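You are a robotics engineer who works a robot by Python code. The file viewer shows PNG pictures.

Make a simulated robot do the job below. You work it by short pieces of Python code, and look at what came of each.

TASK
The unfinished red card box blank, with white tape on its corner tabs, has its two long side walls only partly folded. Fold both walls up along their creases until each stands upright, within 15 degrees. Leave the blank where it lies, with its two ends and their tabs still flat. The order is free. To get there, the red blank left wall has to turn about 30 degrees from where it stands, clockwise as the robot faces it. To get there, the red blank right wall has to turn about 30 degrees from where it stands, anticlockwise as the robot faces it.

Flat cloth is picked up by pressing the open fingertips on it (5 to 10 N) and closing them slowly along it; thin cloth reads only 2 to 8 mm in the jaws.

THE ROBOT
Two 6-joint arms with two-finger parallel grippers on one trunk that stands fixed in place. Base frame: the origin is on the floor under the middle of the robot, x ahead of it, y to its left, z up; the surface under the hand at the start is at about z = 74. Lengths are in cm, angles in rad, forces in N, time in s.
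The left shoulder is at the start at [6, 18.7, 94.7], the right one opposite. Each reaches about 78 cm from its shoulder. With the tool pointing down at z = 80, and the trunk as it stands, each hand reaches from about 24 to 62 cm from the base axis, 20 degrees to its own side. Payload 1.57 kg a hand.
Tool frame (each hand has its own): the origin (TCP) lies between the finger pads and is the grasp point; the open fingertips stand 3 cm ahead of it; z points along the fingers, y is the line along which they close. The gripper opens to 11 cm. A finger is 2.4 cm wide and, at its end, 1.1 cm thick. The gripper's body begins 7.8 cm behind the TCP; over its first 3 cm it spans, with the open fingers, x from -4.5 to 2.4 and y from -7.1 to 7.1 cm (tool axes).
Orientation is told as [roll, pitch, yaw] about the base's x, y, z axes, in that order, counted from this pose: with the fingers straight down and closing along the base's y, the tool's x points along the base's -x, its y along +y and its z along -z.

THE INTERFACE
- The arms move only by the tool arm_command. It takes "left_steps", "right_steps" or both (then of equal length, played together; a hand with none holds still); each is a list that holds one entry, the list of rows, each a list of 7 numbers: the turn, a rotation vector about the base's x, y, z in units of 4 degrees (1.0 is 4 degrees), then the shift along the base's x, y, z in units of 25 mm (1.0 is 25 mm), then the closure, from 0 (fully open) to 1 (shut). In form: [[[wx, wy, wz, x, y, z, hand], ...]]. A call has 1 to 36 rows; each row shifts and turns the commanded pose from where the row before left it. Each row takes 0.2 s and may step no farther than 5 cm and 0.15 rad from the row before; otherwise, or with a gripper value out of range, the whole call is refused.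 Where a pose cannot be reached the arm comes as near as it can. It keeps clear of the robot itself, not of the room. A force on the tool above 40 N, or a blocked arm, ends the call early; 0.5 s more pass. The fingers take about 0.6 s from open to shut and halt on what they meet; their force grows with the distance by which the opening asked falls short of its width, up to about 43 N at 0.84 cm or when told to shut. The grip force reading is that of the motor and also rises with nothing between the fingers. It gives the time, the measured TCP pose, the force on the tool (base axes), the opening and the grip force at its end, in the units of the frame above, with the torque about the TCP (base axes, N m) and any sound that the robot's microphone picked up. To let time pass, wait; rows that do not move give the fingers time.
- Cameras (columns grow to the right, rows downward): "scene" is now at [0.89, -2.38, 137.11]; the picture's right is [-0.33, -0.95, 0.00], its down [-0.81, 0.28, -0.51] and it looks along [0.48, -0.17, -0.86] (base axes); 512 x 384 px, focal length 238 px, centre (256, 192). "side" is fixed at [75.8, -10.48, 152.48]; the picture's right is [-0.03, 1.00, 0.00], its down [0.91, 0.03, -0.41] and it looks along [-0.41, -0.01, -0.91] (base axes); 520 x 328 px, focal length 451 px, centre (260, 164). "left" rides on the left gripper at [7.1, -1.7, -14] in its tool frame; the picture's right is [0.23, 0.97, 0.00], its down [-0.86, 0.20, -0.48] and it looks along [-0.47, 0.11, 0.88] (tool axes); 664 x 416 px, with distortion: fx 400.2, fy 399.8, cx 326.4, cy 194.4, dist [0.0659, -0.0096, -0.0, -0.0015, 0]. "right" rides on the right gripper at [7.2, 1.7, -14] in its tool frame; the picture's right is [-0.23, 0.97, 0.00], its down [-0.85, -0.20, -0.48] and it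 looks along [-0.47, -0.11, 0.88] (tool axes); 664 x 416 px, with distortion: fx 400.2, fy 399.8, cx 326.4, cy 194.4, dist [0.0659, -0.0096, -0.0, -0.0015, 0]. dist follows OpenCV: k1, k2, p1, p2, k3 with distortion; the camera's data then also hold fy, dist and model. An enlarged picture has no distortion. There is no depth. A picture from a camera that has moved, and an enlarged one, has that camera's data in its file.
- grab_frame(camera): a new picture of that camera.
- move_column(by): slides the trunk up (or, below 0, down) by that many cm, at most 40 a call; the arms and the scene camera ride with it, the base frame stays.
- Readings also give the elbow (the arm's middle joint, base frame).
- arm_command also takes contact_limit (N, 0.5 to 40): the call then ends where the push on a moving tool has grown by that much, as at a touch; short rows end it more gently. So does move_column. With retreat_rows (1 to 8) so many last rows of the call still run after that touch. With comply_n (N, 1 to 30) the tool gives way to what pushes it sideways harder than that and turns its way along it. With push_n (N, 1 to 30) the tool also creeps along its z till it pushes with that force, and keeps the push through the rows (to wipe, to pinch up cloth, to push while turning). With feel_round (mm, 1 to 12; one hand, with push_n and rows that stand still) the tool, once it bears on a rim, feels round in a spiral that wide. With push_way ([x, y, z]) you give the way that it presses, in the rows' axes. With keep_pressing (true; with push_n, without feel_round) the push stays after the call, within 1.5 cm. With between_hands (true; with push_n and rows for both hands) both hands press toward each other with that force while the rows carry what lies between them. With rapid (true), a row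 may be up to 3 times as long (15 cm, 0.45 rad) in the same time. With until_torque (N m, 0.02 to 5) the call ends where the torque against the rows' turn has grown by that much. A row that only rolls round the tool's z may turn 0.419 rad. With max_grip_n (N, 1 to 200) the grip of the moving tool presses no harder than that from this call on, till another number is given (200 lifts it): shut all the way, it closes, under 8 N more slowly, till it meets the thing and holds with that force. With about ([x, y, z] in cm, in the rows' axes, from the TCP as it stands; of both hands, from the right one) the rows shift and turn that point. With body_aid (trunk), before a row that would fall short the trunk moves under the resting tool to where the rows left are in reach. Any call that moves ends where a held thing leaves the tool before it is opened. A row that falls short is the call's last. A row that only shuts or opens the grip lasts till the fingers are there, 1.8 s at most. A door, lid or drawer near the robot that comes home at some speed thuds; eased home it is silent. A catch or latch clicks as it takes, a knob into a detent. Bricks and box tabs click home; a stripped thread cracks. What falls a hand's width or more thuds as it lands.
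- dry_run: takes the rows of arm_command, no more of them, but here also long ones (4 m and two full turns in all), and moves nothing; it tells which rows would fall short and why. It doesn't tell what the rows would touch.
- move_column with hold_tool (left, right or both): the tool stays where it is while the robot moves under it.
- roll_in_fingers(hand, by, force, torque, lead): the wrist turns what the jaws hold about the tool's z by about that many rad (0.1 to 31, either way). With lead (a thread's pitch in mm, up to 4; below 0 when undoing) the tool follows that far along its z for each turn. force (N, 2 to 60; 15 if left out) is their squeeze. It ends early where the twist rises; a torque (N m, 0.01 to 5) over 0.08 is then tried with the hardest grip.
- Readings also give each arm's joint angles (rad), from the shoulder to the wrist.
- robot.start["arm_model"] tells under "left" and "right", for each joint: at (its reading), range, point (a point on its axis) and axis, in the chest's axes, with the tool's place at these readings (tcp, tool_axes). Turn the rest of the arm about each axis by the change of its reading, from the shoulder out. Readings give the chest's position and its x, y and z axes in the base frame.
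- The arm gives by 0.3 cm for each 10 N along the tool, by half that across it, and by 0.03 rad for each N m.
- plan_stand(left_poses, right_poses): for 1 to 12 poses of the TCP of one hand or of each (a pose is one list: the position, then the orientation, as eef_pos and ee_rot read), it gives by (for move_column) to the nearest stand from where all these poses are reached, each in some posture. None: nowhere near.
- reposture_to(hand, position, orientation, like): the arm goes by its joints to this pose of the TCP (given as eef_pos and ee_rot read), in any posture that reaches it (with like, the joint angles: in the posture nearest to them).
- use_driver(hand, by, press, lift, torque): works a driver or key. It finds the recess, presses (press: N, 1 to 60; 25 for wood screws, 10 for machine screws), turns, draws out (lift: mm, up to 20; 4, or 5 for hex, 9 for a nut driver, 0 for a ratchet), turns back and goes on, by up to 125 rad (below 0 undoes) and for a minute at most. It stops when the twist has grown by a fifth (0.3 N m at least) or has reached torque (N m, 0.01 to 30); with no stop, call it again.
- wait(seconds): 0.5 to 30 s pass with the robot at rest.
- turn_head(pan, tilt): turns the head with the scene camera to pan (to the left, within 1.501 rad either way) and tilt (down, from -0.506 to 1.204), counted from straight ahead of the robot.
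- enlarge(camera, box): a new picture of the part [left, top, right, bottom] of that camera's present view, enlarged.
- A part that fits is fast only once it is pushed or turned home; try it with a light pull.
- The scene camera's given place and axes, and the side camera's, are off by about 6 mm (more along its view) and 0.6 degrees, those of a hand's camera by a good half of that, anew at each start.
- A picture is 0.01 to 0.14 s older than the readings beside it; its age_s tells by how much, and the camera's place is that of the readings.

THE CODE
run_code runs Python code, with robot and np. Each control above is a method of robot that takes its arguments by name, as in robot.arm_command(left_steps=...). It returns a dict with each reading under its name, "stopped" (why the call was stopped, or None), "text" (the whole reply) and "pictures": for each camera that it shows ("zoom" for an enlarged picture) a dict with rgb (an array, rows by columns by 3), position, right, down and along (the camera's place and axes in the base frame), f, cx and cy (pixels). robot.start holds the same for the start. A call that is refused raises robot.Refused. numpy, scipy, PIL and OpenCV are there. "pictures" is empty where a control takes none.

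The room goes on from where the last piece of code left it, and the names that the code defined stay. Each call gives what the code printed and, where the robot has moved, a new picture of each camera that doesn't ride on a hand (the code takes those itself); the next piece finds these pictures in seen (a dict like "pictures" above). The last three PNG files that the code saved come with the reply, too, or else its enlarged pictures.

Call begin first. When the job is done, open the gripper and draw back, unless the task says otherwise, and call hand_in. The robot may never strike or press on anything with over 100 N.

Request:
begin()

```text
The code runs in /workdir/runs/start0.
t: 0.0
left_eef_pos: [48.26, 9.92, 92.99]
left_ee_rot: [0.0, 0.0, 0.0]
left_contact_force: [0.7, -0.4, 0.1]
left_ft_torque: [-0.04, -0.01, -0.04]
left_finger_gap: 11.01
left_grip_force: 0.1
left_joint angles: [-0.208, 0.543, 0.0, 1.161, 0.0, 1.438, 0.208]
left_elbow: [23.35, 15.11, 117.52]
right_eef_pos: [44.6, -30.21, 102.82]
right_ee_rot: [0.001, 0.003, 0.0]
right_contact_force: [-0.3, 0.7, -0.1]
right_ft_torque: [0.0, -0.01, 0.03]
right_finger_gap: 10.98
right_grip_force: 0.1
right_joint angles: [0.286, 0.49, 0.0, 0.848, 0.0, 1.801, -0.286]
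right_elbow: [21.62, -23.52, 118.23]
trunk travel left (down, up): [-47.5, 51.5]
chest position: [0.21, 0.05, 94.67]
chest axes: [[1.0, -0.0002, -0.0015], [0.0002, 1.0, 0.0006], [0.0015, -0.0006, 1.0]]
head pan, tilt: [-0.332, 1.033]
at 0 s; pictures: scene, side
```

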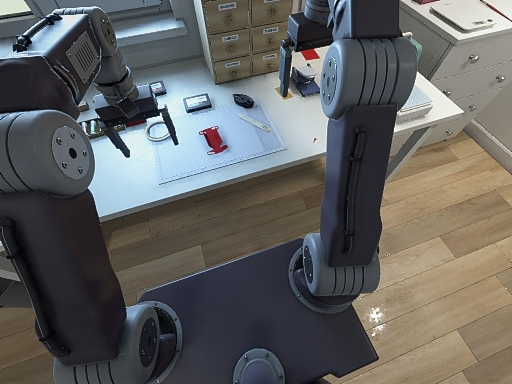

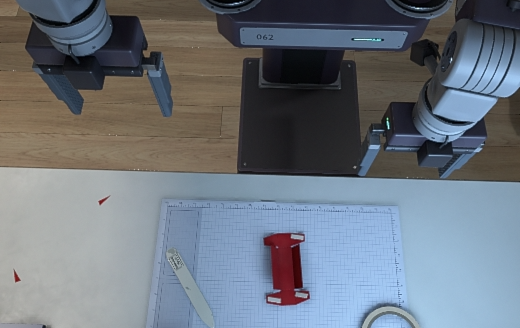

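```python
r=robot.enlarge(camera="side",box=[240,220,340,320])
r2=robot.enlarge(camera="scene",box=[180,110,250,170])
from PIL import Image
Image.fromarray(r['pictures']['zoom']['rgb']).save('a.png')
Image.fromarray(r2['pictures']['zoom']['rgb']).save('b.png')
for q in (r,r2):
    print({k:v for k,v in q['pictures']['zoom'].items() if k!='rgb'}, q['pictures']['zoom']['rgb'].shape)
l=robot.grab_frame(camera="left")
Image.fromarray(l['pictures']['left']['rgb']).save('c.png')
print({k:v for k,v in l['pictures']['left'].items() if k!='rgb'})
print(robot.start.keys())
print(robot.start['arm_model'])
```

```text
{'position': array([ 75.8 , -10.48, 152.48]), 'right': array([-0.0292,  0.9996,  0.    ]), 'down': array([ 0.9136,  0.0267, -0.4058]), 'along': array([-0.4057, -0.0118, -0.9139]), 'f': 1477.9, 'cx': 161.6, 'cy': -183.7, 'age_s': 0.07} (328, 520, 3)
{'position': array([  0.89,  -2.38, 137.11]), 'right': array([-0.3256, -0.9455,  0.    ]), 'down': array([-0.8126,  0.2799, -0.5113]), 'along': array([ 0.4834, -0.1665, -0.8594]), 'f': 1526.6, 'cx': 518.4, 'cy': 524.8, 'age_s': 0.076} (384, 512, 3)
{'position': array([ 41.05,   7.99, 106.93]), 'right': array([-0.2283,  0.9736, -0.    ]), 'down': array([0.8551, 0.2007, 0.478 ]), 'along': array([ 0.4654,  0.1091, -0.8784]), 'f': 400.2, 'cx': 326.4, 'cy': 194.4, 'fy': 399.8, 'dist': array([ 0.0659, -0.0096, -0.    , -0.0015,  0.    ]), 'model': 'radial', 'age_s': 0.102}
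dict_keys(['stopped', 'text', 't', 'left_eef_pos', 'left_ee_rot', 'left_contact_force', 'left_ft_torque', 'left_finger_gap', 'left_grip_force', 'left_joint angles', 'left_elbow', 'right_eef_pos', 'right_ee_rot', 'right_contact_force', 'right_ft_torque', 'right_finger_gap', 'right_grip_force', 'right_joint angles', 'right_elbow', 'trunk travel left (down, up)', 'chest position', 'chest axes', 'head pan, tilt', 'pictures', 'arm_model'])
{'left': {'at': [-0.20752, 0.5428, 0.0, 1.16082, 0.00017, 1.43728, 0.20717], 'range': [[-2.25147, 2.25147], [-0.31416, 2.70526], [0.0, 0.0], [0.03491, 2.56563], [-2.86234, 2.86234], [-0.95993, 2.00713], [-3.00197, 3.00197]], 'point': [[5.87, 18.79, -9.97], [5.85, 18.79, 0.03], [10.18, 17.88, 7.38], [23.06, 15.17, 22.8], [31.29, 13.44, 25.06], [47.86, 9.95, 22.82], [47.88, 9.94, 15.82]], 'axis': [[-0.0015, 0.0006, 1.0], [0.2061, 0.9785, -0.0002], [0.0, 0.0, 0.0], [0.2061, 0.9785, -0.0002], [-0.9701, 0.2043, 0.1308], [0.206, 0.9785, -0.0004], [-0.0022, 0.0009, 1.0]], 'slides': [False, False, False, False, False, False, False], 'tcp': [47.92, 9.93, -1.48], 'tool_axes': [[-1.0, 0.0003, -0.0022], [0.0003, 1.0, -0.0009], [0.0022, -0.0009, -1.0]]}, 'right': {'at': [0.28676, 0.49096, 0.0, 0.84893, 0.00017, 1.80135, -0.28658], 'range': [[-2.25147, 2.25147], [-0.31416, 2.70526], [0.0, 0.0], [0.03491, 2.56563], [-2.86234, 2.86234], [-0.95993, 2.00713], [-3.00197, 3.00197]], 'point': [[5.87, -18.69, -9.95], [5.85, -18.68, 0.05], [9.72, -19.82, 7.62], [21.56, -23.31, 23.7], [28.33, -25.31, 28.8], [44.28, -30.01, 32.74], [44.29, -30.02, 25.74]], 'axis': [[0.0015, -0.0006, -1.0], [0.2829, 0.9591, -0.0001], [0.0, 0.0, 0.0], [0.2829, 0.9591, -0.0001], [0.9333, -0.2753, 0.2306], [0.2829, 0.9592, 0.0], [0.002, -0.0006, -1.0]], 'slides': [False, False, False,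 False, False, False, False], 'tcp': [44.33, -30.03, 8.44], 'tool_axes': [[-1.0, 0.0002, -0.002], [0.0002, 1.0, -0.0006], [0.002, -0.0006, -1.0]]}}
at 0 s; pictures: a.png, b.png, c.png
```

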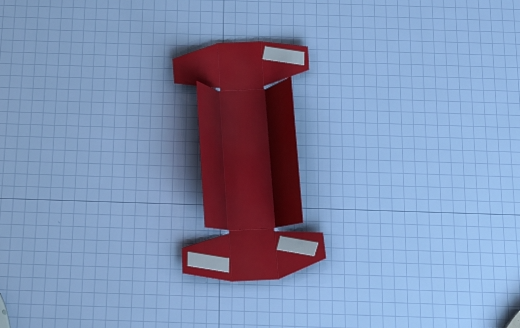

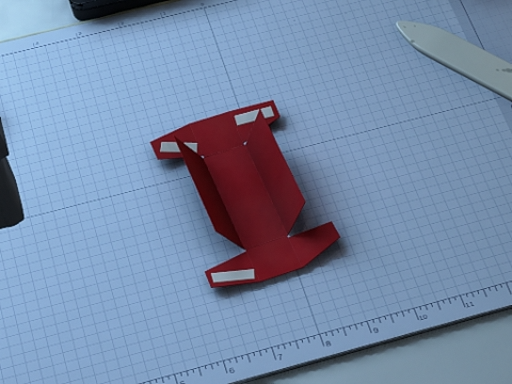

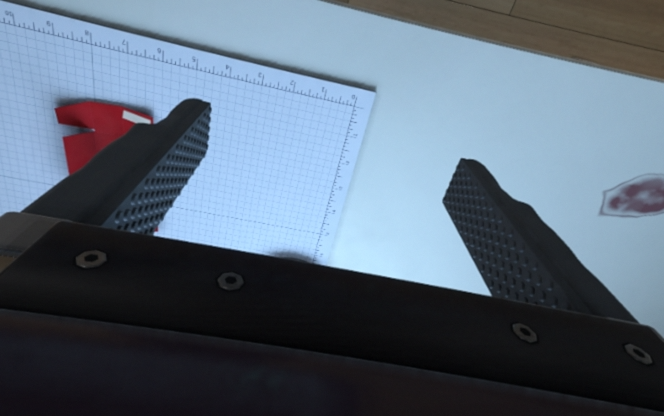

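```python
import cv2
def ray(p,u,v):
    if 'dist' in p and p.get('dist') is not None:
        K=np.array([[p['f'],0,p['cx']],[0,p.get('fy',p['f']),p['cy']],[0,0,1.]])
        x,y=cv2.undistortPoints(np.array([[[u,v]]],float),K,np.array(p['dist'],float))[0,0]
    else:
        x=(u-p['cx'])/p['f']; y=(v-p['cy'])/p['f']
    d=np.array(p['along'])+x*np.array(p['right'])+y*np.array(p['down'])
    return np.array(p['position'],float), d/np.linalg.norm(d)
def onz(p,u,v,z):
    o,d=ray(p,u,v); return o+d*(z-o[2])/d[2]
def tri(obs):
    A=np.zeros((3,3));b=np.zeros(3);R=[]
    for p,u,v in obs:
        o,d=ray(p,u,v);M=np.eye(3)-np.outer(d,d);A+=M;b+=M@o;R.append((o,M))
    X=np.linalg.solve(A,b)
    return X,[round(float(np.linalg.norm(M@(X-o))),2) for o,M in R]
def proj(p,X):
    d=np.array(X,float)-p['position']
    c=np.array([d@p['right'],d@p['down'],d@p['along']])
    x,y=c[0]/c[2],c[1]/c[2]
    if 'dist' in p and p.get('dist') is not None:
        k1,k2,p1,p2,k3=p['dist'];r2=x*x+y*y;s=1+k1*r2+k2*r2*r2+k3*r2**3
        x,y=x*s+2*p1*x*y+p2*(r2+2*x*x),y*s+p1*(r2+2*y*y)+2*p2*x*y
    return np.array([p['cx']+p['f']*x,p['cy']+p.get('fy',p['f'])*y])
def save(p,name,s=1,gamma=1.0):
    a=p['rgb']
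    if gamma!=1.0: a=(255*(a/255.)**gamma).astype(np.uint8)
    im=Image.fromarray(a)
    if s!=1: im=im.resize((int(im.width*s),int(im.height*s)),Image.LANCZOS)
    im.save(name)
S0=robot.enlarge(camera="side",box=[245,228,332,310])['pictures']['zoom']
C0=robot.enlarge(camera="scene",box=[185,118,245,163])['pictures']['zoom']
save(S0,'a.png',2,0.7);save(C0,'b.png',2,0.7)
for q in (S0,C0): print({k:v for k,v in q.items() if k!='rgb'})
p=r['pictures']['zoom']
for uv in [(220,90),(264,89),(275,228),(229,230)]: print(onz(p,*uv,74.3))
```

```text
{'position': array([ 75.8 , -10.48, 152.48]), 'right': array([-0.0292,  0.9996,  0.    ]), 'down': array([ 0.9136,  0.0267, -0.4058]), 'along': array([-0.4057, -0.0118, -0.9139]), 'f': 1802.3, 'cx': 146.0, 'cy': -256.0, 'age_s': 0.07}
{'position': array([  0.89,  -2.38, 137.11]), 'right': array([-0.3256, -0.9455,  0.    ]), 'down': array([-0.8126,  0.2799, -0.5113]), 'along': array([ 0.4834, -0.1665, -0.8594]), 'f': 2035.4, 'cx': 605.9, 'cy': 631.5, 'age_s': 0.076}
[57.0141157  -7.89960853 74.3       ]
[56.89128503 -5.54727177 74.3       ]
[64.11894361 -4.97302316 74.3       ]
[64.28841134 -7.34053039 74.3       ]
at 0 s; pictures: a.png, b.png
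```

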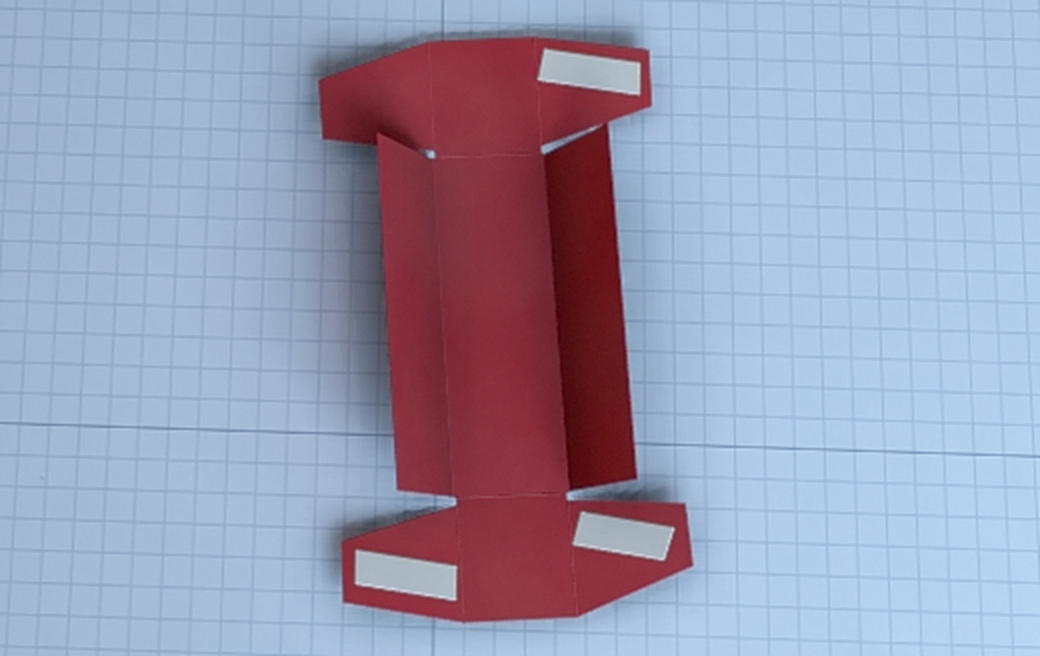

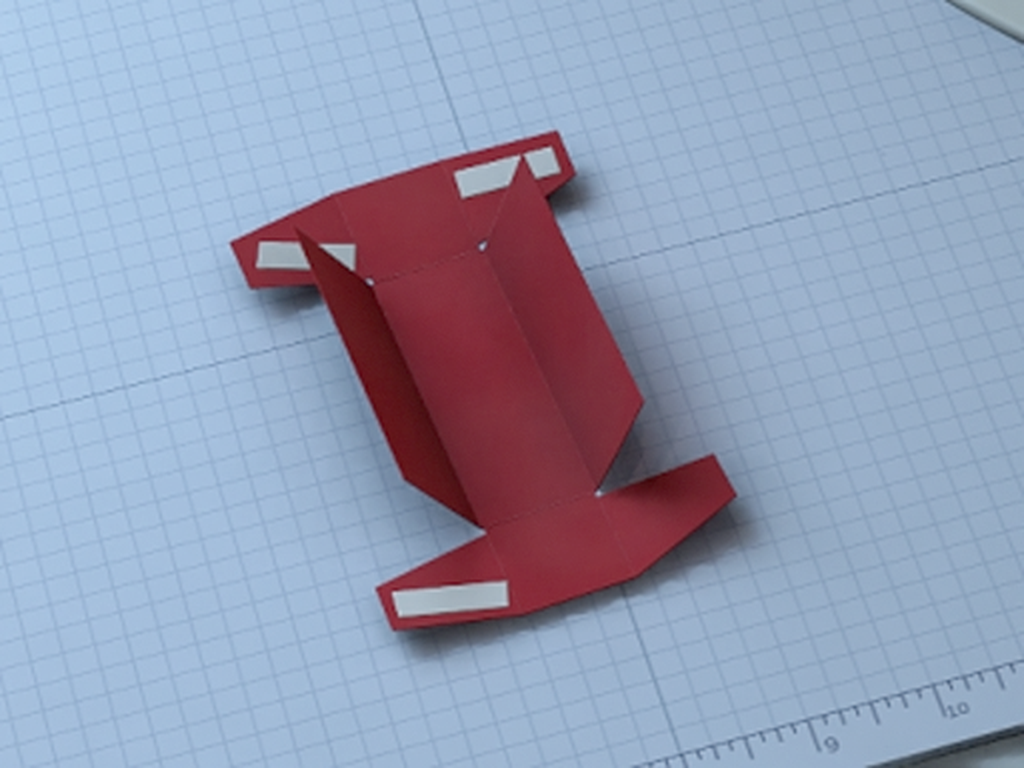

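```python
pts={'bNR':((434,157),(598,492)),'bNL':((543,153),(485,530)),'bFL':((568,493),(372,284)),'bFR':((455,497),(484,248)),
'tNR':((378,132),(643,404)),'tFR':((398,489),(523,153)),'tNL':((608,124),(406,479)),'tFL':((637,478),(295,226)),
'eNR':((428,42),(637,576)),'eNL':((536,37),(523,614)),'eFL':((578,616),(334,193)),'eFR':((463,621),(443,160)),
'tabNR1':((318,81),(737,495)),'tabNR2':((323,139),(714,454)),'tabNL1':((649,49),(394,630)),'tabNL2':((652,105),(376,589)),
'tabFL1':((693,565),(230,243)),'tabFL2':((685,503),(249,288)),'tabFR1':((343,601),(557,130)),'tabFR2':((341,541),(577,174))}
P={}
for k,(a,b) in pts.items():
    X,e=tri([(S0,a[0]/2,a[1]/2),(C0,b[0]/2,b[1]/2)]);P[k]=X;print(k,X.round(2),e)
```

```text
bNR [57.1  -8.3  74.71] [0.38, 0.38]
bNL [56.93 -5.92 74.65] [0.38, 0.38]
bFL [64.16 -5.34 74.7 ] [0.33, 0.33]
bFR [64.32 -7.75 74.78] [0.36, 0.36]
tNR [57.11 -9.53 76.83] [0.35, 0.35]
tFR [64.51 -8.97 76.89] [0.34, 0.34]
tNL [56.79 -4.66 76.78] [0.36, 0.36]
tFL [64.14 -4.09 76.79] [0.35, 0.35]
eNR [54.58 -8.47 74.88] [0.37, 0.37]
eNL [54.4  -6.09 74.86] [0.38, 0.38]
eFL [66.68 -5.16 74.99] [0.33, 0.33]
eFR [66.84 -7.54 75.01] [0.34, 0.34]
tabNR1 [ 55.62 -10.86  75.26] [0.36, 0.36]
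tabNR2 [ 56.88 -10.72  75.18] [0.37, 0.37]
tabNL1 [54.66 -3.61 75.07] [0.37, 0.37]
tabNL2 [55.88 -3.53 74.96] [0.35, 0.35]
tabFL1 [65.64 -2.79 75.32] [0.32, 0.32]
tabFL2 [64.38 -2.91 75.2 ] [0.3, 0.3]
tabFR1 [ 66.56 -10.01  75.34] [0.32, 0.32]
tabFR2 [ 65.34 -10.1   75.18] [0.34, 0.34]
at 0 s; pictures: none, as the robot has not moved
```

```python
from scipy.spatial.transform import Rotation as Rot
state=dict(robot.start)
def upd(r):
    for k,v in r.items():
        if k not in('pictures','text'): state[k]=v
    return r
def rows_to(hand,pos,rot,cl,n=None,step=2.5,frm=None):
    p0=np.array(state[hand+'_eef_pos'] if frm is None else frm[0],float)
    R0=Rot.from_euler('xyz',state[hand+'_ee_rot'] if frm is None else frm[1])
    dp=np.array(pos,float)-p0
    w=(Rot.from_euler('xyz',rot)*R0.inv()).as_rotvec()
    if n is None: n=int(max(1,np.ceil(np.linalg.norm(dp)/step),np.ceil(np.linalg.norm(w)/0.1)))
    return [list(np.degrees(w)/4/n)+list(dp/2.5/n)+[cl] for _ in range(n)]
yaw=np.radians(4.5)
for z in (88,78.5):
    rr=rows_to('right',[60.6,-6.8,z],[0,0,yaw],0.3)
    print(robot.dry_run(right_steps=[rr])['text'])
print(robot.plan_stand(right_poses=[[60.6,-6.8,88,0,0,yaw],[60.6,-6.8,78,0,0,yaw]])['text'])
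```

```text
right hand would fall short: row 9, 10, 11, 12, 13 (row 9: the arm is stretched; short by 1.0 cm and 0.0 rad; no clear posture reaches the last pose from here; it does with the tool turned by [0.401, -0.332, 0.0] rad about the base axes; with body_aid the robot looks for a place from which the rows are in reach)
right hand would fall short: row 13, 14, 15 (row 13: the arm is stretched; short by 0.5 cm and 0.0 rad; no clear posture reaches the last pose from here; it does with the tool turned by [0.017, -0.262, 0.0] rad about the base axes; with body_aid the robot looks for a place from which the rows are in reach)
by: None
at 0 s; pictures: scene, side
```

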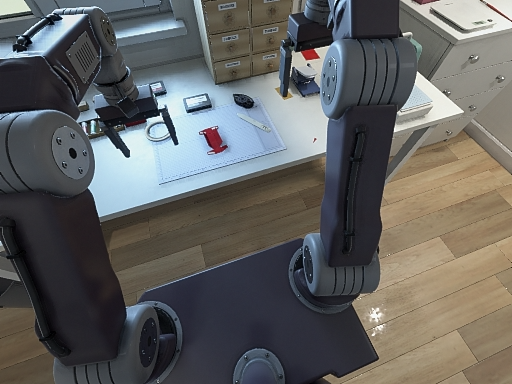

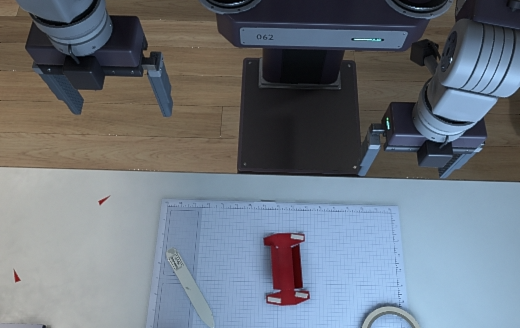

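```python
for pit in (-0.06,-0.1,-0.14,-0.18,-0.22):
    q=robot.plan_stand(right_poses=[[60.6,-6.8,86,0,pit,yaw],[60.6,-6.8,77.5,0,pit,yaw],[61.2,-6.3,78.5,0,pit,yaw]])
    print(pit,q['text'])
```

```text
-0.06 by: None
-0.1 by: None
-0.14 by: None
-0.18 by: None
-0.22 by: 10.0
at 0 s; pictures: scene, side
```

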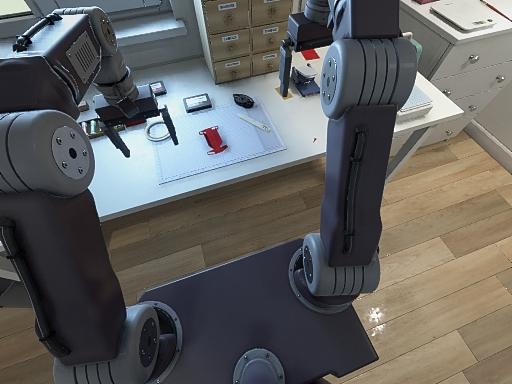

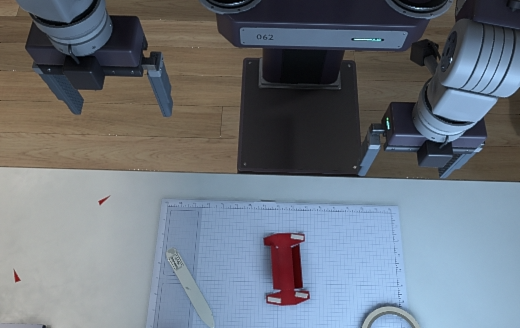

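```python
q=upd(robot.move_column(by=9)); print(q['text'])
for pit in (-0.12,-0.15,-0.18,-0.22):
    a=rows_to('right',[59.3,-6.9,86],[0,pit,yaw],0.3)
    b=rows_to('right',[60.6,-6.8,78],[0,pit,yaw],0.3,frm=([59.3,-6.9,86],[0,pit,yaw]))
    print(pit,robot.dry_run(right_steps=[a+b])['text'])
```

```text
t: 1.6
left_eef_pos: [48.34, 9.85, 101.92]
left_ee_rot: [0.001, 0.001, 0.0]
left_contact_force: [0.7, 0.1, -0.9]
left_ft_torque: [0.03, -0.02, -0.03]
left_finger_gap: 11.01
left_grip_force: 0.0
left_joint angles: [-0.208, 0.546, 0.0, 1.157, 0.0, 1.44, 0.208]
left_elbow: [23.19, 15.39, 126.35]
right_eef_pos: [44.72, -30.15, 111.87]
right_ee_rot: [0.003, 0.005, 0.0]
right_contact_force: [0.0, -0.8, 0.9]
right_ft_torque: [-0.04, 0.01, -0.01]
right_finger_gap: 10.98
right_grip_force: 0.2
right_joint angles: [0.286, 0.494, 0.0, 0.845, 0.0, 1.805, -0.286]
right_elbow: [22.01, -23.54, 127.26]
trunk travel left (down, up): [-56.5, 42.5]
chest position: [0.29, -0.07, 103.57]
chest axes: [[1.0, 0.0, -0.0018], [0.0, 1.0, 0.0007], [0.0018, -0.0007, 1.0]]
head pan, tilt: [-0.332, 1.033]
-0.12 every row is in reach
-0.15 every row is in reach
-0.18 every row is in reach
-0.22 every row is in reach
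at 2 s; pictures: scene, side
```

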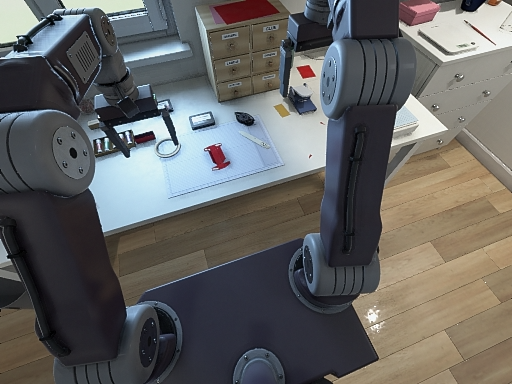

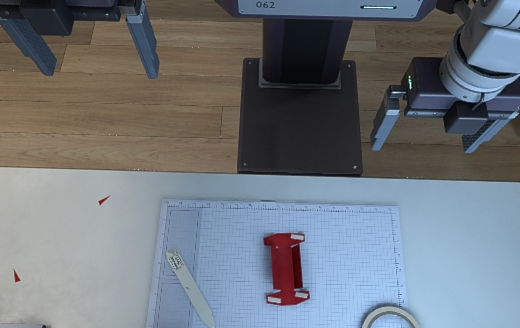

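```python
pit=-0.14
q=upd(robot.arm_command(right_steps=[rows_to('right',[59.0,-6.9,88],[0,pit,yaw],0.3)])); print(q['text'])
H1=robot.grab_frame(camera='right')['pictures']['right']
save(H1,'a.png',2,0.8)
print({k:v for k,v in H1.items() if k!='rgb'})
for k in P: print(k,(proj(H1,P[k])*2).round())
```

```text
t: 5.9
left_eef_pos: [48.22, 9.81, 101.99]
left_ee_rot: [0.0, 0.001, 0.0]
left_contact_force: [-0.1, 0.8, -0.3]
left_ft_torque: [-0.02, 0.0, 0.0]
left_finger_gap: 11.01
left_grip_force: 0.1
left_joint angles: [-0.208, 0.543, 0.0, 1.159, 0.0, 1.44, 0.208]
left_elbow: [23.0, 15.09, 126.36]
right_eef_pos: [58.71, -6.92, 88.26]
right_ee_rot: [-0.001, -0.143, 0.077]
right_contact_force: [-0.4, 0.4, -0.4]
right_ft_torque: [0.01, -0.04, 0.0]
right_finger_gap: 7.69
right_grip_force: 0.1
right_joint angles: [-0.234, 0.97, 0.0, 0.915, -0.028, 1.115, 0.168]
right_elbow: [30.78, -12.77, 117.17]
right joints allow a turn about the tool's z of: [2.793, -3.142]
trunk travel left (down, up): [-56.5, 42.5]
chest position: [0.2, 0.04, 103.65]
chest axes: [[1.0, 0.0, -0.0021], [0.0, 1.0, -0.0001], [0.0021, 0.0001, 1.0]]
head pan, tilt: [-0.332, 1.033]
{'position': array([ 49.62,  -5.8 , 101.15]), 'right': array([0.1486, 0.9884, 0.0304]), 'down': array([ 0.7915, -0.1374,  0.5955]), 'along': array([ 0.5927, -0.0644, -0.8028]), 'f': 400.2, 'cx': 326.4, 'cy': 194.4, 'fy': 399.8, 'dist': array([ 0.0659, -0.0096, -0.    , -0.0015,  0.    ]), 'model': 'radial', 'age_s': 0.077}
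bNR [585.  92.]
bNL [658.  74.]
bFL [701. 273.]
bFR [638. 287.]
tNR [542. 121.]
tFR [606. 326.]
tNL [702.  83.]
tFL [741. 296.]
eNR [562.   8.]
eNL [640. -12.]
eFL [714. 333.]
eFR [654. 346.]
tabNR1 [492.  61.]
tabNR2 [507. 102.]
tabNL1 [725. -16.]
tabNL2 [731.  28.]
tabFL1 [775. 306.]
tabFL2 [769. 275.]
tabFR1 [590. 353.]
tabFR2 [582. 325.]
at 6 s; pictures: scene, side, a.png
```

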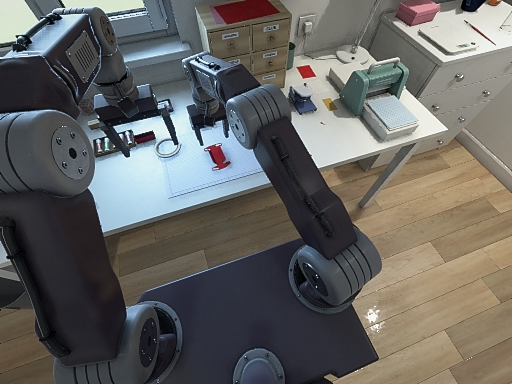

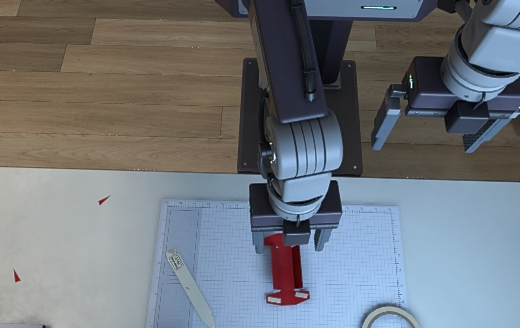

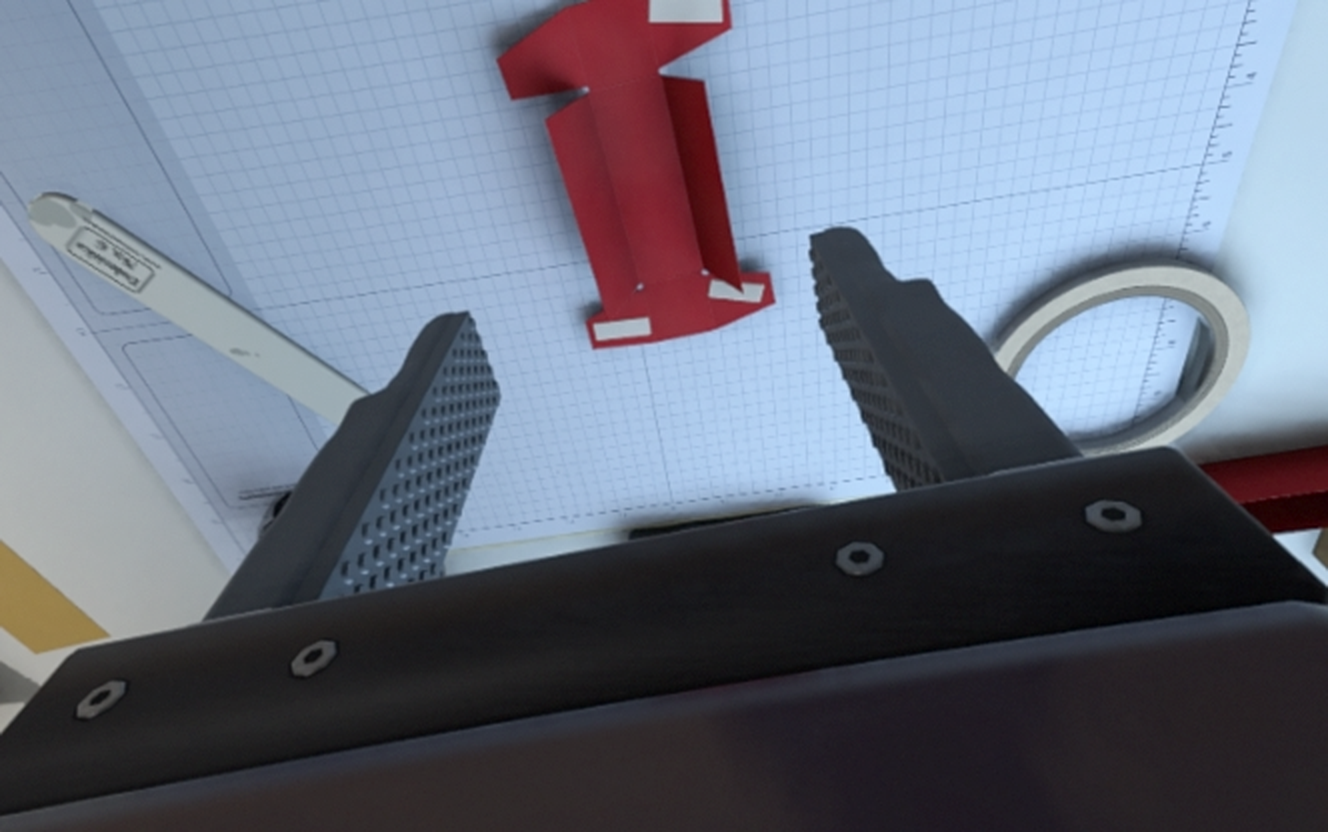

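```python
def show(q,h='right'):
    print({k:q[k] for k in ('t','stopped',h+'_eef_pos',h+'_ee_rot',h+'_contact_force',h+'_finger_gap',h+'_grip_force') if k in q})
q=upd(robot.arm_command(right_steps=[rows_to('right',[60.4,-6.8,82],[0,pit,yaw],0.3,step=1.2)])); show(q)
H2=robot.grab_frame(camera='right')['pictures']['right']
save(H2,'a.png',2,0.8)
for k in P: print(k,(proj(H2,P[k])*2).round())
def toolR(h='right'):
    return Rot.from_euler('xyz',state[h+'_ee_rot']).as_matrix()@np.diag([-1,1,-1.])
def tp(v,h='right'): return np.array(state[h+'_eef_pos'])+toolR(h)@np.array(v,float)
g=state['right_finger_gap']/2
for v in ([1.2,g,3],[-1.2,g,3],[1.2,-g,3],[-1.2,-g,3]): print(v,tp(v).round(2),(proj(H2,tp(v))*2).round())
```

```text
{'t': 7.6, 'stopped': None, 'right_eef_pos': [60.36, -6.79, 81.98], 'right_ee_rot': [-0.001, -0.143, 0.077], 'right_contact_force': [-0.5, 0.2, -0.2], 'right_finger_gap': 7.69, 'right_grip_force': 0.1}
bNR [559.  98.]
bNL [654.  74.]
bFL [710. 323.]
bFR [631. 340.]
tNR [500. 136.]
tFR [589. 393.]
tNL [713.  86.]
tFL [761. 356.]
eNR [526. -14.]
eNL [630. -41.]
eFL [725. 394.]
eFR [650. 409.]
tabNR1 [434.  57.]
tabNR2 [457. 110.]
tabNL1 [744. -46.]
tabNL2 [751.  13.]
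tabFL1 [801. 363.]
tabFL2 [795. 326.]
tabFR1 [571. 419.]
tabFR2 [560. 386.]
[1.2, 3.845, 3] [59.31 -3.02 78.84] [808. 221.]
[-1.2, 3.845, 3] [61.68 -2.84 79.18] [822. 320.]
[1.2, -3.845, 3] [ 59.9  -10.69  78.84] [472. 295.]
[-1.2, -3.845, 3] [ 62.27 -10.5   79.19] [506. 385.]
at 8 s; pictures: scene, side, a.png
```

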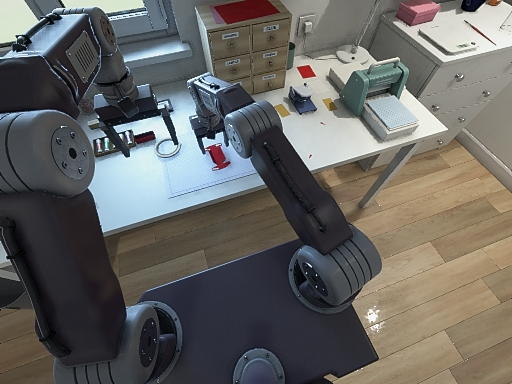

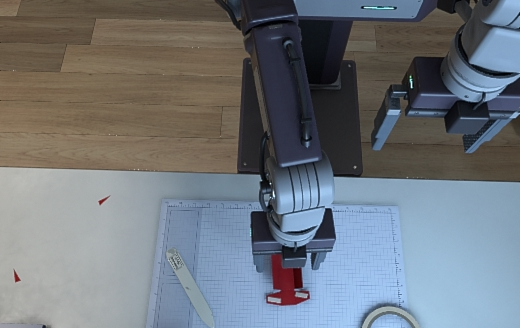

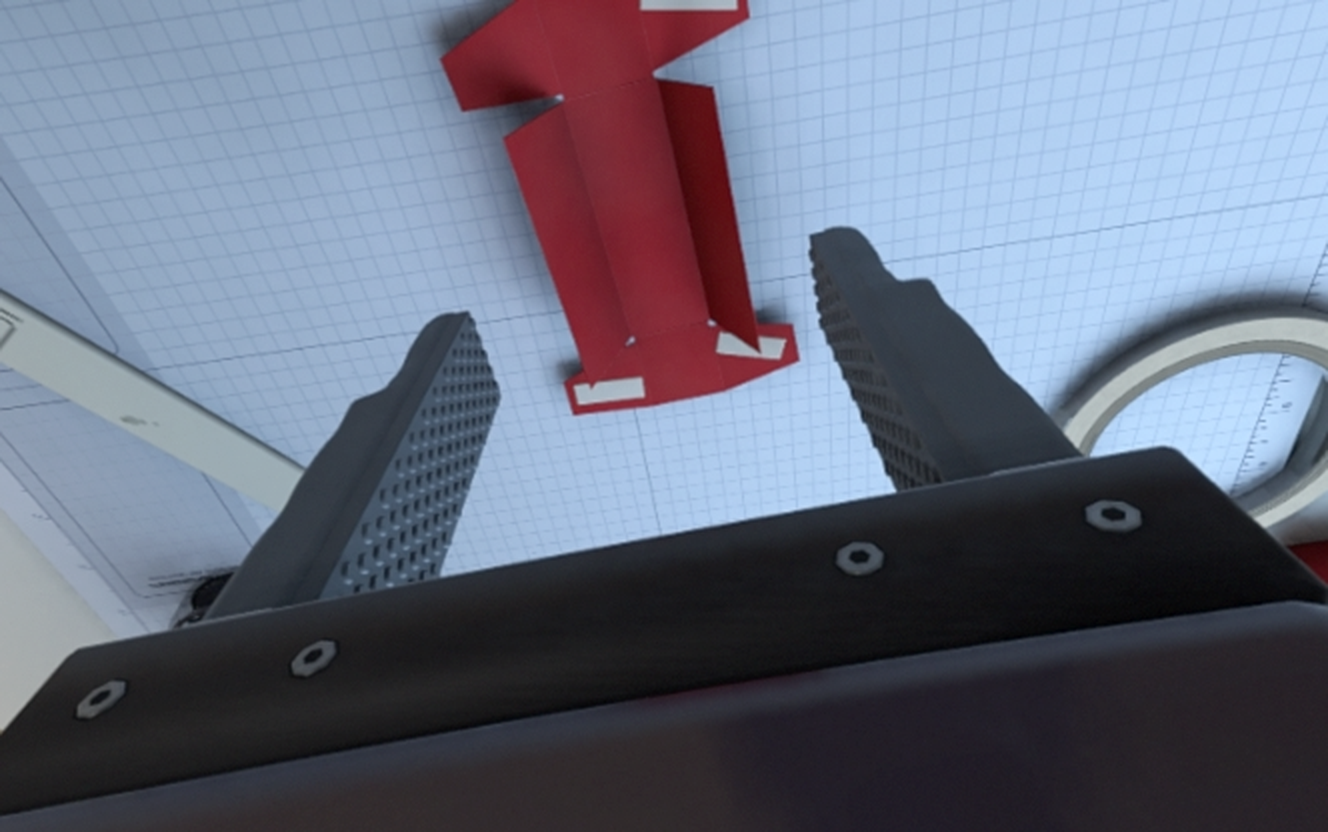

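```python
q=upd(robot.arm_command(right_steps=[rows_to('right',[60.5,-6.8,79.0],[0,pit,yaw],0.3,step=0.8)],contact_limit=4)); show(q)
q=upd(robot.arm_command(right_steps=[[[0,0,0,0,0,-0.1/2.5,0.3]]*22],contact_limit=3)); print(q['text'])
H3=robot.grab_frame(camera='right')['pictures']['right']
save(H3,'a.png',2,0.8)
for k in P: print(k,(proj(H3,P[k])*2).round())
```

```text
{'t': 9.1, 'stopped': None, 'right_eef_pos': [60.58, -6.69, 78.98], 'right_ee_rot': [-0.002, -0.137, 0.082], 'right_contact_force': [-0.7, -0.2, -0.4], 'right_finger_gap': 7.69, 'right_grip_force': 0.2}
t: 13.1
left_eef_pos: [48.22, 9.82, 101.99]
left_ee_rot: [0.0, 0.001, 0.0]
left_contact_force: [0.0, -0.4, 0.1]
left_ft_torque: [0.0, 0.0, -0.02]
left_finger_gap: 11.01
left_grip_force: 0.0
left_joint angles: [-0.208, 0.543, 0.0, 1.159, 0.0, 1.44, 0.208]
left_elbow: [23.0, 15.09, 126.36]
right_eef_pos: [60.7, -6.66, 77.39]
right_ee_rot: [-0.001, -0.137, 0.082]
right_contact_force: [-0.5, 0.3, 0.8]
right_ft_torque: [-0.01, -0.01, 0.01]
right_finger_gap: 7.69
right_grip_force: 0.0
right_joint angles: [-0.227, 1.258, 0.0, 0.75, -0.026, 0.995, 0.157]
right_elbow: [33.48, -12.42, 109.32]
right joints allow a turn about the tool's z of: [2.793, -3.142]
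trunk travel left (down, up): [-56.4, 42.6]
chest position: [0.2, 0.04, 103.65]
chest axes: [[1.0, 0.0, -0.002], [0.0, 1.0, -0.0001], [0.002, 0.0001, 1.0]]
head pan, tilt: [-0.332, 1.033]
stopped in row 17 (right hand): the force on the tool changed by as much as was asked; the commanded pose now lies on the row's line, as far along as the tool got
bNR [542. 166.]
bNL [659. 139.]
bFL [723. 420.]
bFR [629. 439.]
tNR [465. 221.]
tFR [579. 510.]
tNL [734. 162.]
tFL [786. 469.]
eNR [499.  34.]
eNL [629.   1.]
eFL [740. 499.]
eFR [652. 515.]
tabNR1 [384. 120.]
tabNR2 [415. 183.]
tabNL1 [774.  -4.]
tabNL2 [781.  67.]
tabFL1 [831. 467.]
tabFL2 [825. 426.]
tabFR1 [558. 528.]
tabFR2 [545. 491.]
at 13 s; pictures: scene, side, a.png
```

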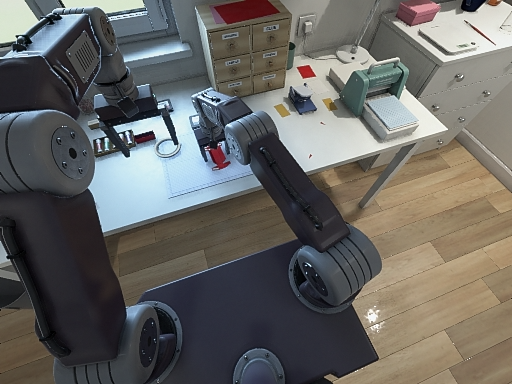

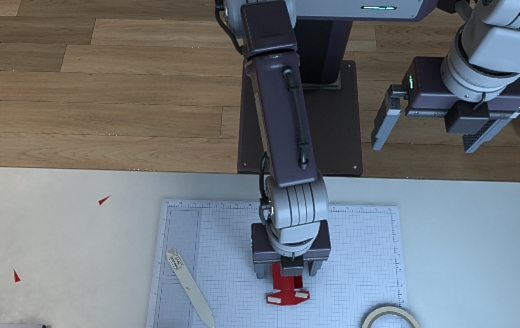

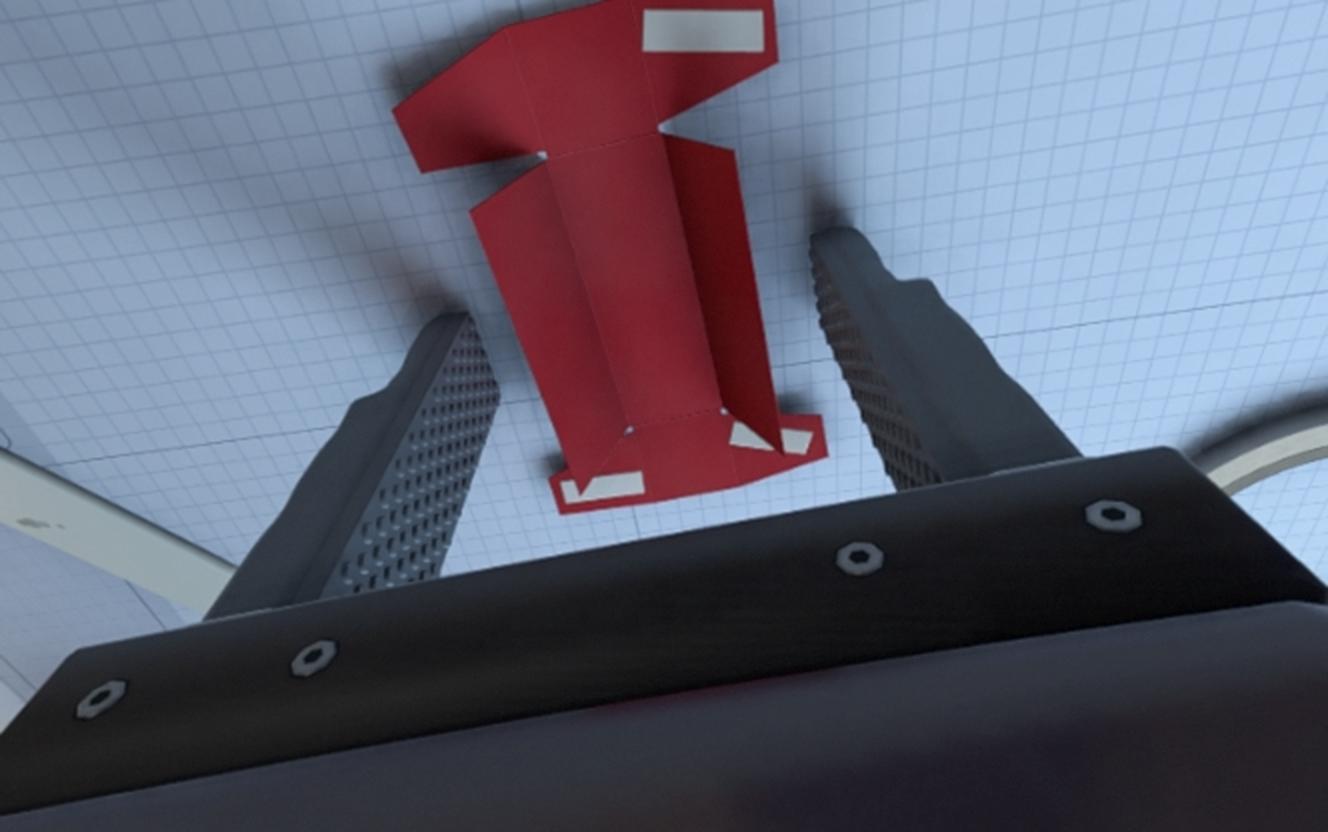

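```python
from scipy.optimize import least_squares
def model(x,y,psi,aR,aL,z=74.3,W=2.42,L=7.28,Hh=2.46):
    ex=np.array([np.cos(psi),np.sin(psi),0]);ey=np.array([-np.sin(psi),np.cos(psi),0]);ez=np.array([0,0,1.]);c=np.array([x,y,z])
    M={}
    for n,s in (('N',-1),('F',1)):
        for m,t,a in (('R',-1,aR),('L',1,aL)):
            b=c+s*L/2*ex+t*W/2*ey;M['b'+n+m]=b
            M['t'+n+m]=b+Hh*(t*np.cos(a)*ey+np.sin(a)*ez)
    return M
def fit(p,obs,s=2,free=False):
    def res(v):
        M=model(*v[:5],**(dict(W=v[5],L=v[6],Hh=v[7]) if free else {}))
        return np.concatenate([proj(p,M[k])*s-np.array(uv) for k,uv in obs.items()])
    v0=[60.6,-6.8,0.08,1.3,1.3]+([2.4,7.25,2.45] if free else [])
    o=least_squares(res,v0);v=o.x
    print('centre',v[:2].round(2),'yaw',np.degrees(v[2]).round(1),'wallR',np.degrees(v[3]).round(1),'wallL',np.degrees(v[4]).round(1),v[5:].round(2),'rms',np.sqrt(np.mean(o.fun**2)).round(2))
    return v
o3=dict(bNR=(546,157),bNL=(662,131),bFL=(724,410),bFR=(629,428),tNR=(470,211),tFR=(581,496),tNL=(735,151),tFL=(782,454))
o2=dict(bNR=(562,99),bNL=(655,76),bFL=(711,323),bFR=(632,340),tNR=(504,138),tFR=(591,389),tNL=(713,87),tFL=(758,351))
fit(H3,o3,free=True);fit(H2,o2,free=True);fit(H3,o3)
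a=onz(H3,468/2,312/2,74.3);b=onz(H3,811/2,236/2,74.3);print(a,b,(a+b)/2,np.linalg.norm(a-b),tp([1.2,0,3]))
```

```text
centre [60.63 -6.79] yaw 4.2 wallR 59.3 wallL 59.0 [2.44 7.34 2.41] rms 1.33
centre [60.85 -6.82] yaw 4.4 wallR 58.3 wallL 58.0 [2.42 7.41 2.37] rms 0.91
centre [60.59 -6.79] yaw 4.2 wallR 60.1 wallL 59.6 [] rms 1.57
[ 60.34183362 -10.82460175  74.3       ] [59.68721955 -2.94489107 74.3       ] [60.01452659 -6.88474641 74.3       ] 7.906855255019481 [59.92382251 -6.72679971 74.25422477]
at 13 s; pictures: none, as the robot has not moved
```

```python
def cl(g): return float(1-g/11.0)
def grip(gs,h='right',**kw):
    q=upd(robot.arm_command(**{h+'_steps':[[[0,0,0,0,0,0,cl(g)] for g in gs]]},**kw)); show(q,h); return q
q=upd(robot.arm_command(right_steps=[[[0,0,0,0.1/2.5/3,0.04/2.5/3,1.4/2.5/3,0.3]]*3])); show(q)
grip([6.8,6.0,5.4,5.0,4.6,4.2,3.8,3.4,3.0,2.6])
H4=robot.grab_frame(camera='right')['pictures']['right']
save(H4,'a.png',2,0.8)
```

```text
{'t': 14.2, 'stopped': None, 'right_eef_pos': [60.87, -6.69, 78.96], 'right_ee_rot': [-0.002, -0.138, 0.082], 'right_contact_force': [0.1, 0.7, -0.1], 'right_finger_gap': 7.69, 'right_grip_force': 0.0}
{'t': 17.1, 'stopped': None, 'right_eef_pos': [60.85, -6.74, 78.95], 'right_ee_rot': [-0.002, -0.138, 0.082], 'right_contact_force': [-0.7, 1.0, 0.1], 'right_finger_gap': 2.56, 'right_grip_force': 0.0}
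at 17 s; pictures: scene, side, a.png
```

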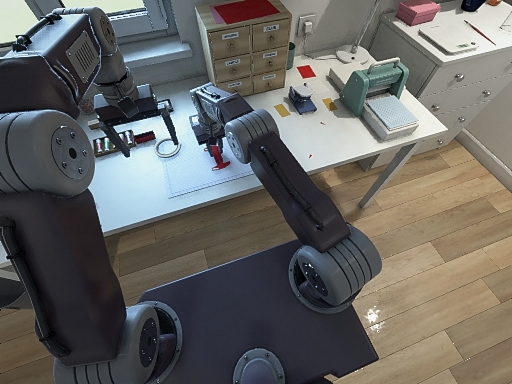

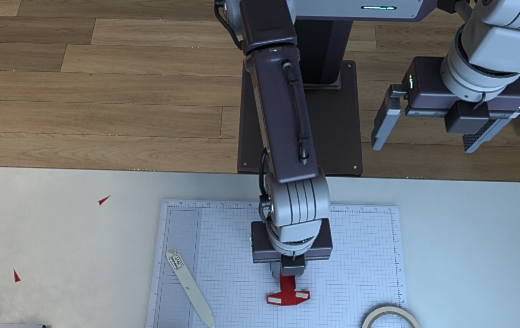

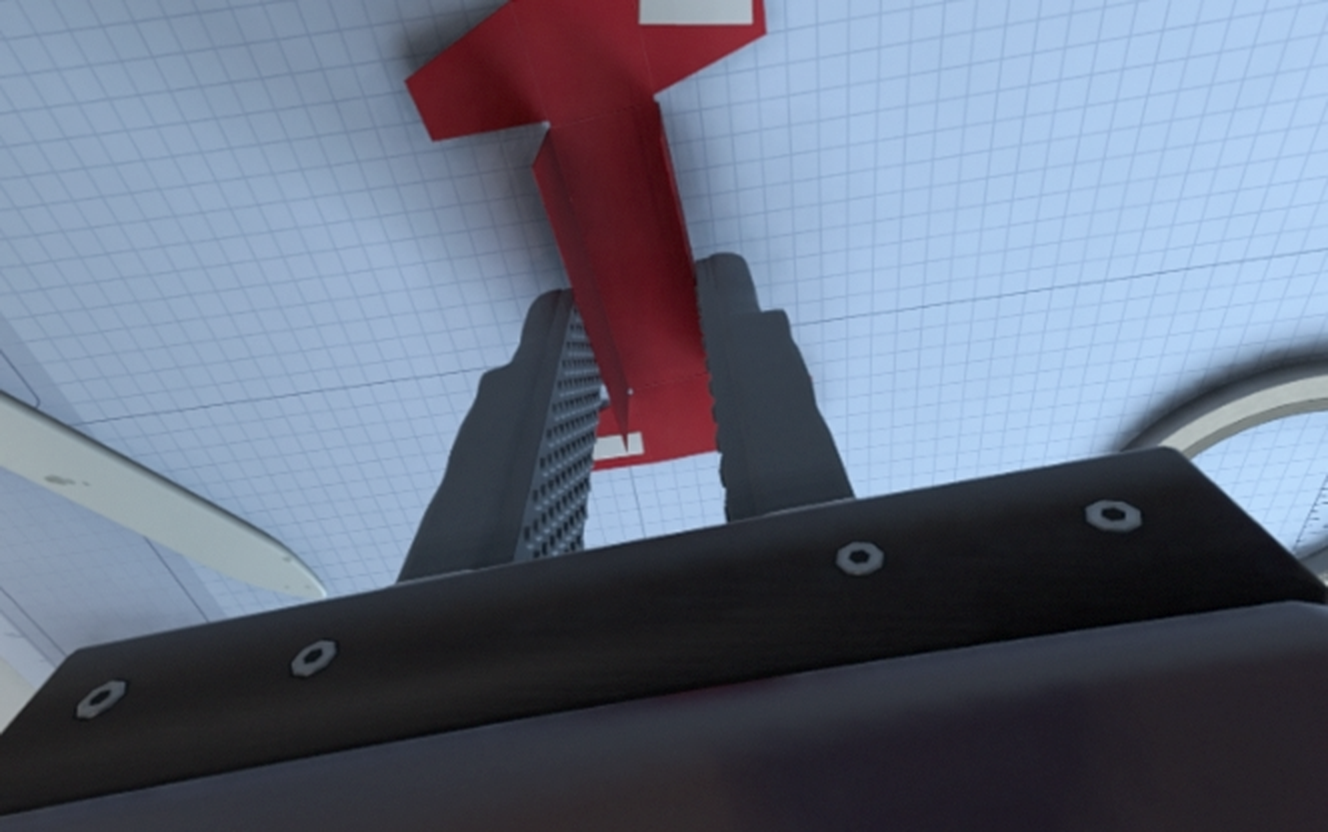

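```python
grip([2.15,1.7,1.7,1.7])
H5=robot.grab_frame(camera='right')['pictures']['right']
save(H5,'a.png',2,0.8)
grip([2.1,2.5,3.0,3.6,4.4,5.4,6.5,6.5,6.5])
H6=robot.grab_frame(camera='right')['pictures']['right']
save(H6,'b.png',2,0.8)
```

```text
{'t': 18.1, 'stopped': None, 'right_eef_pos': [60.86, -6.72, 78.94], 'right_ee_rot': [-0.001, -0.137, 0.081], 'right_contact_force': [0.9, 0.3, 0.7], 'right_finger_gap': 1.72, 'right_grip_force': 0.0}
{'t': 20.9, 'stopped': None, 'right_eef_pos': [60.87, -6.74, 78.92], 'right_ee_rot': [-0.002, -0.13, 0.083], 'right_contact_force': [-0.9, -0.9, -0.5], 'right_finger_gap': 6.53, 'right_grip_force': 0.0}
at 21 s; pictures: scene, side, a.png, b.png
```

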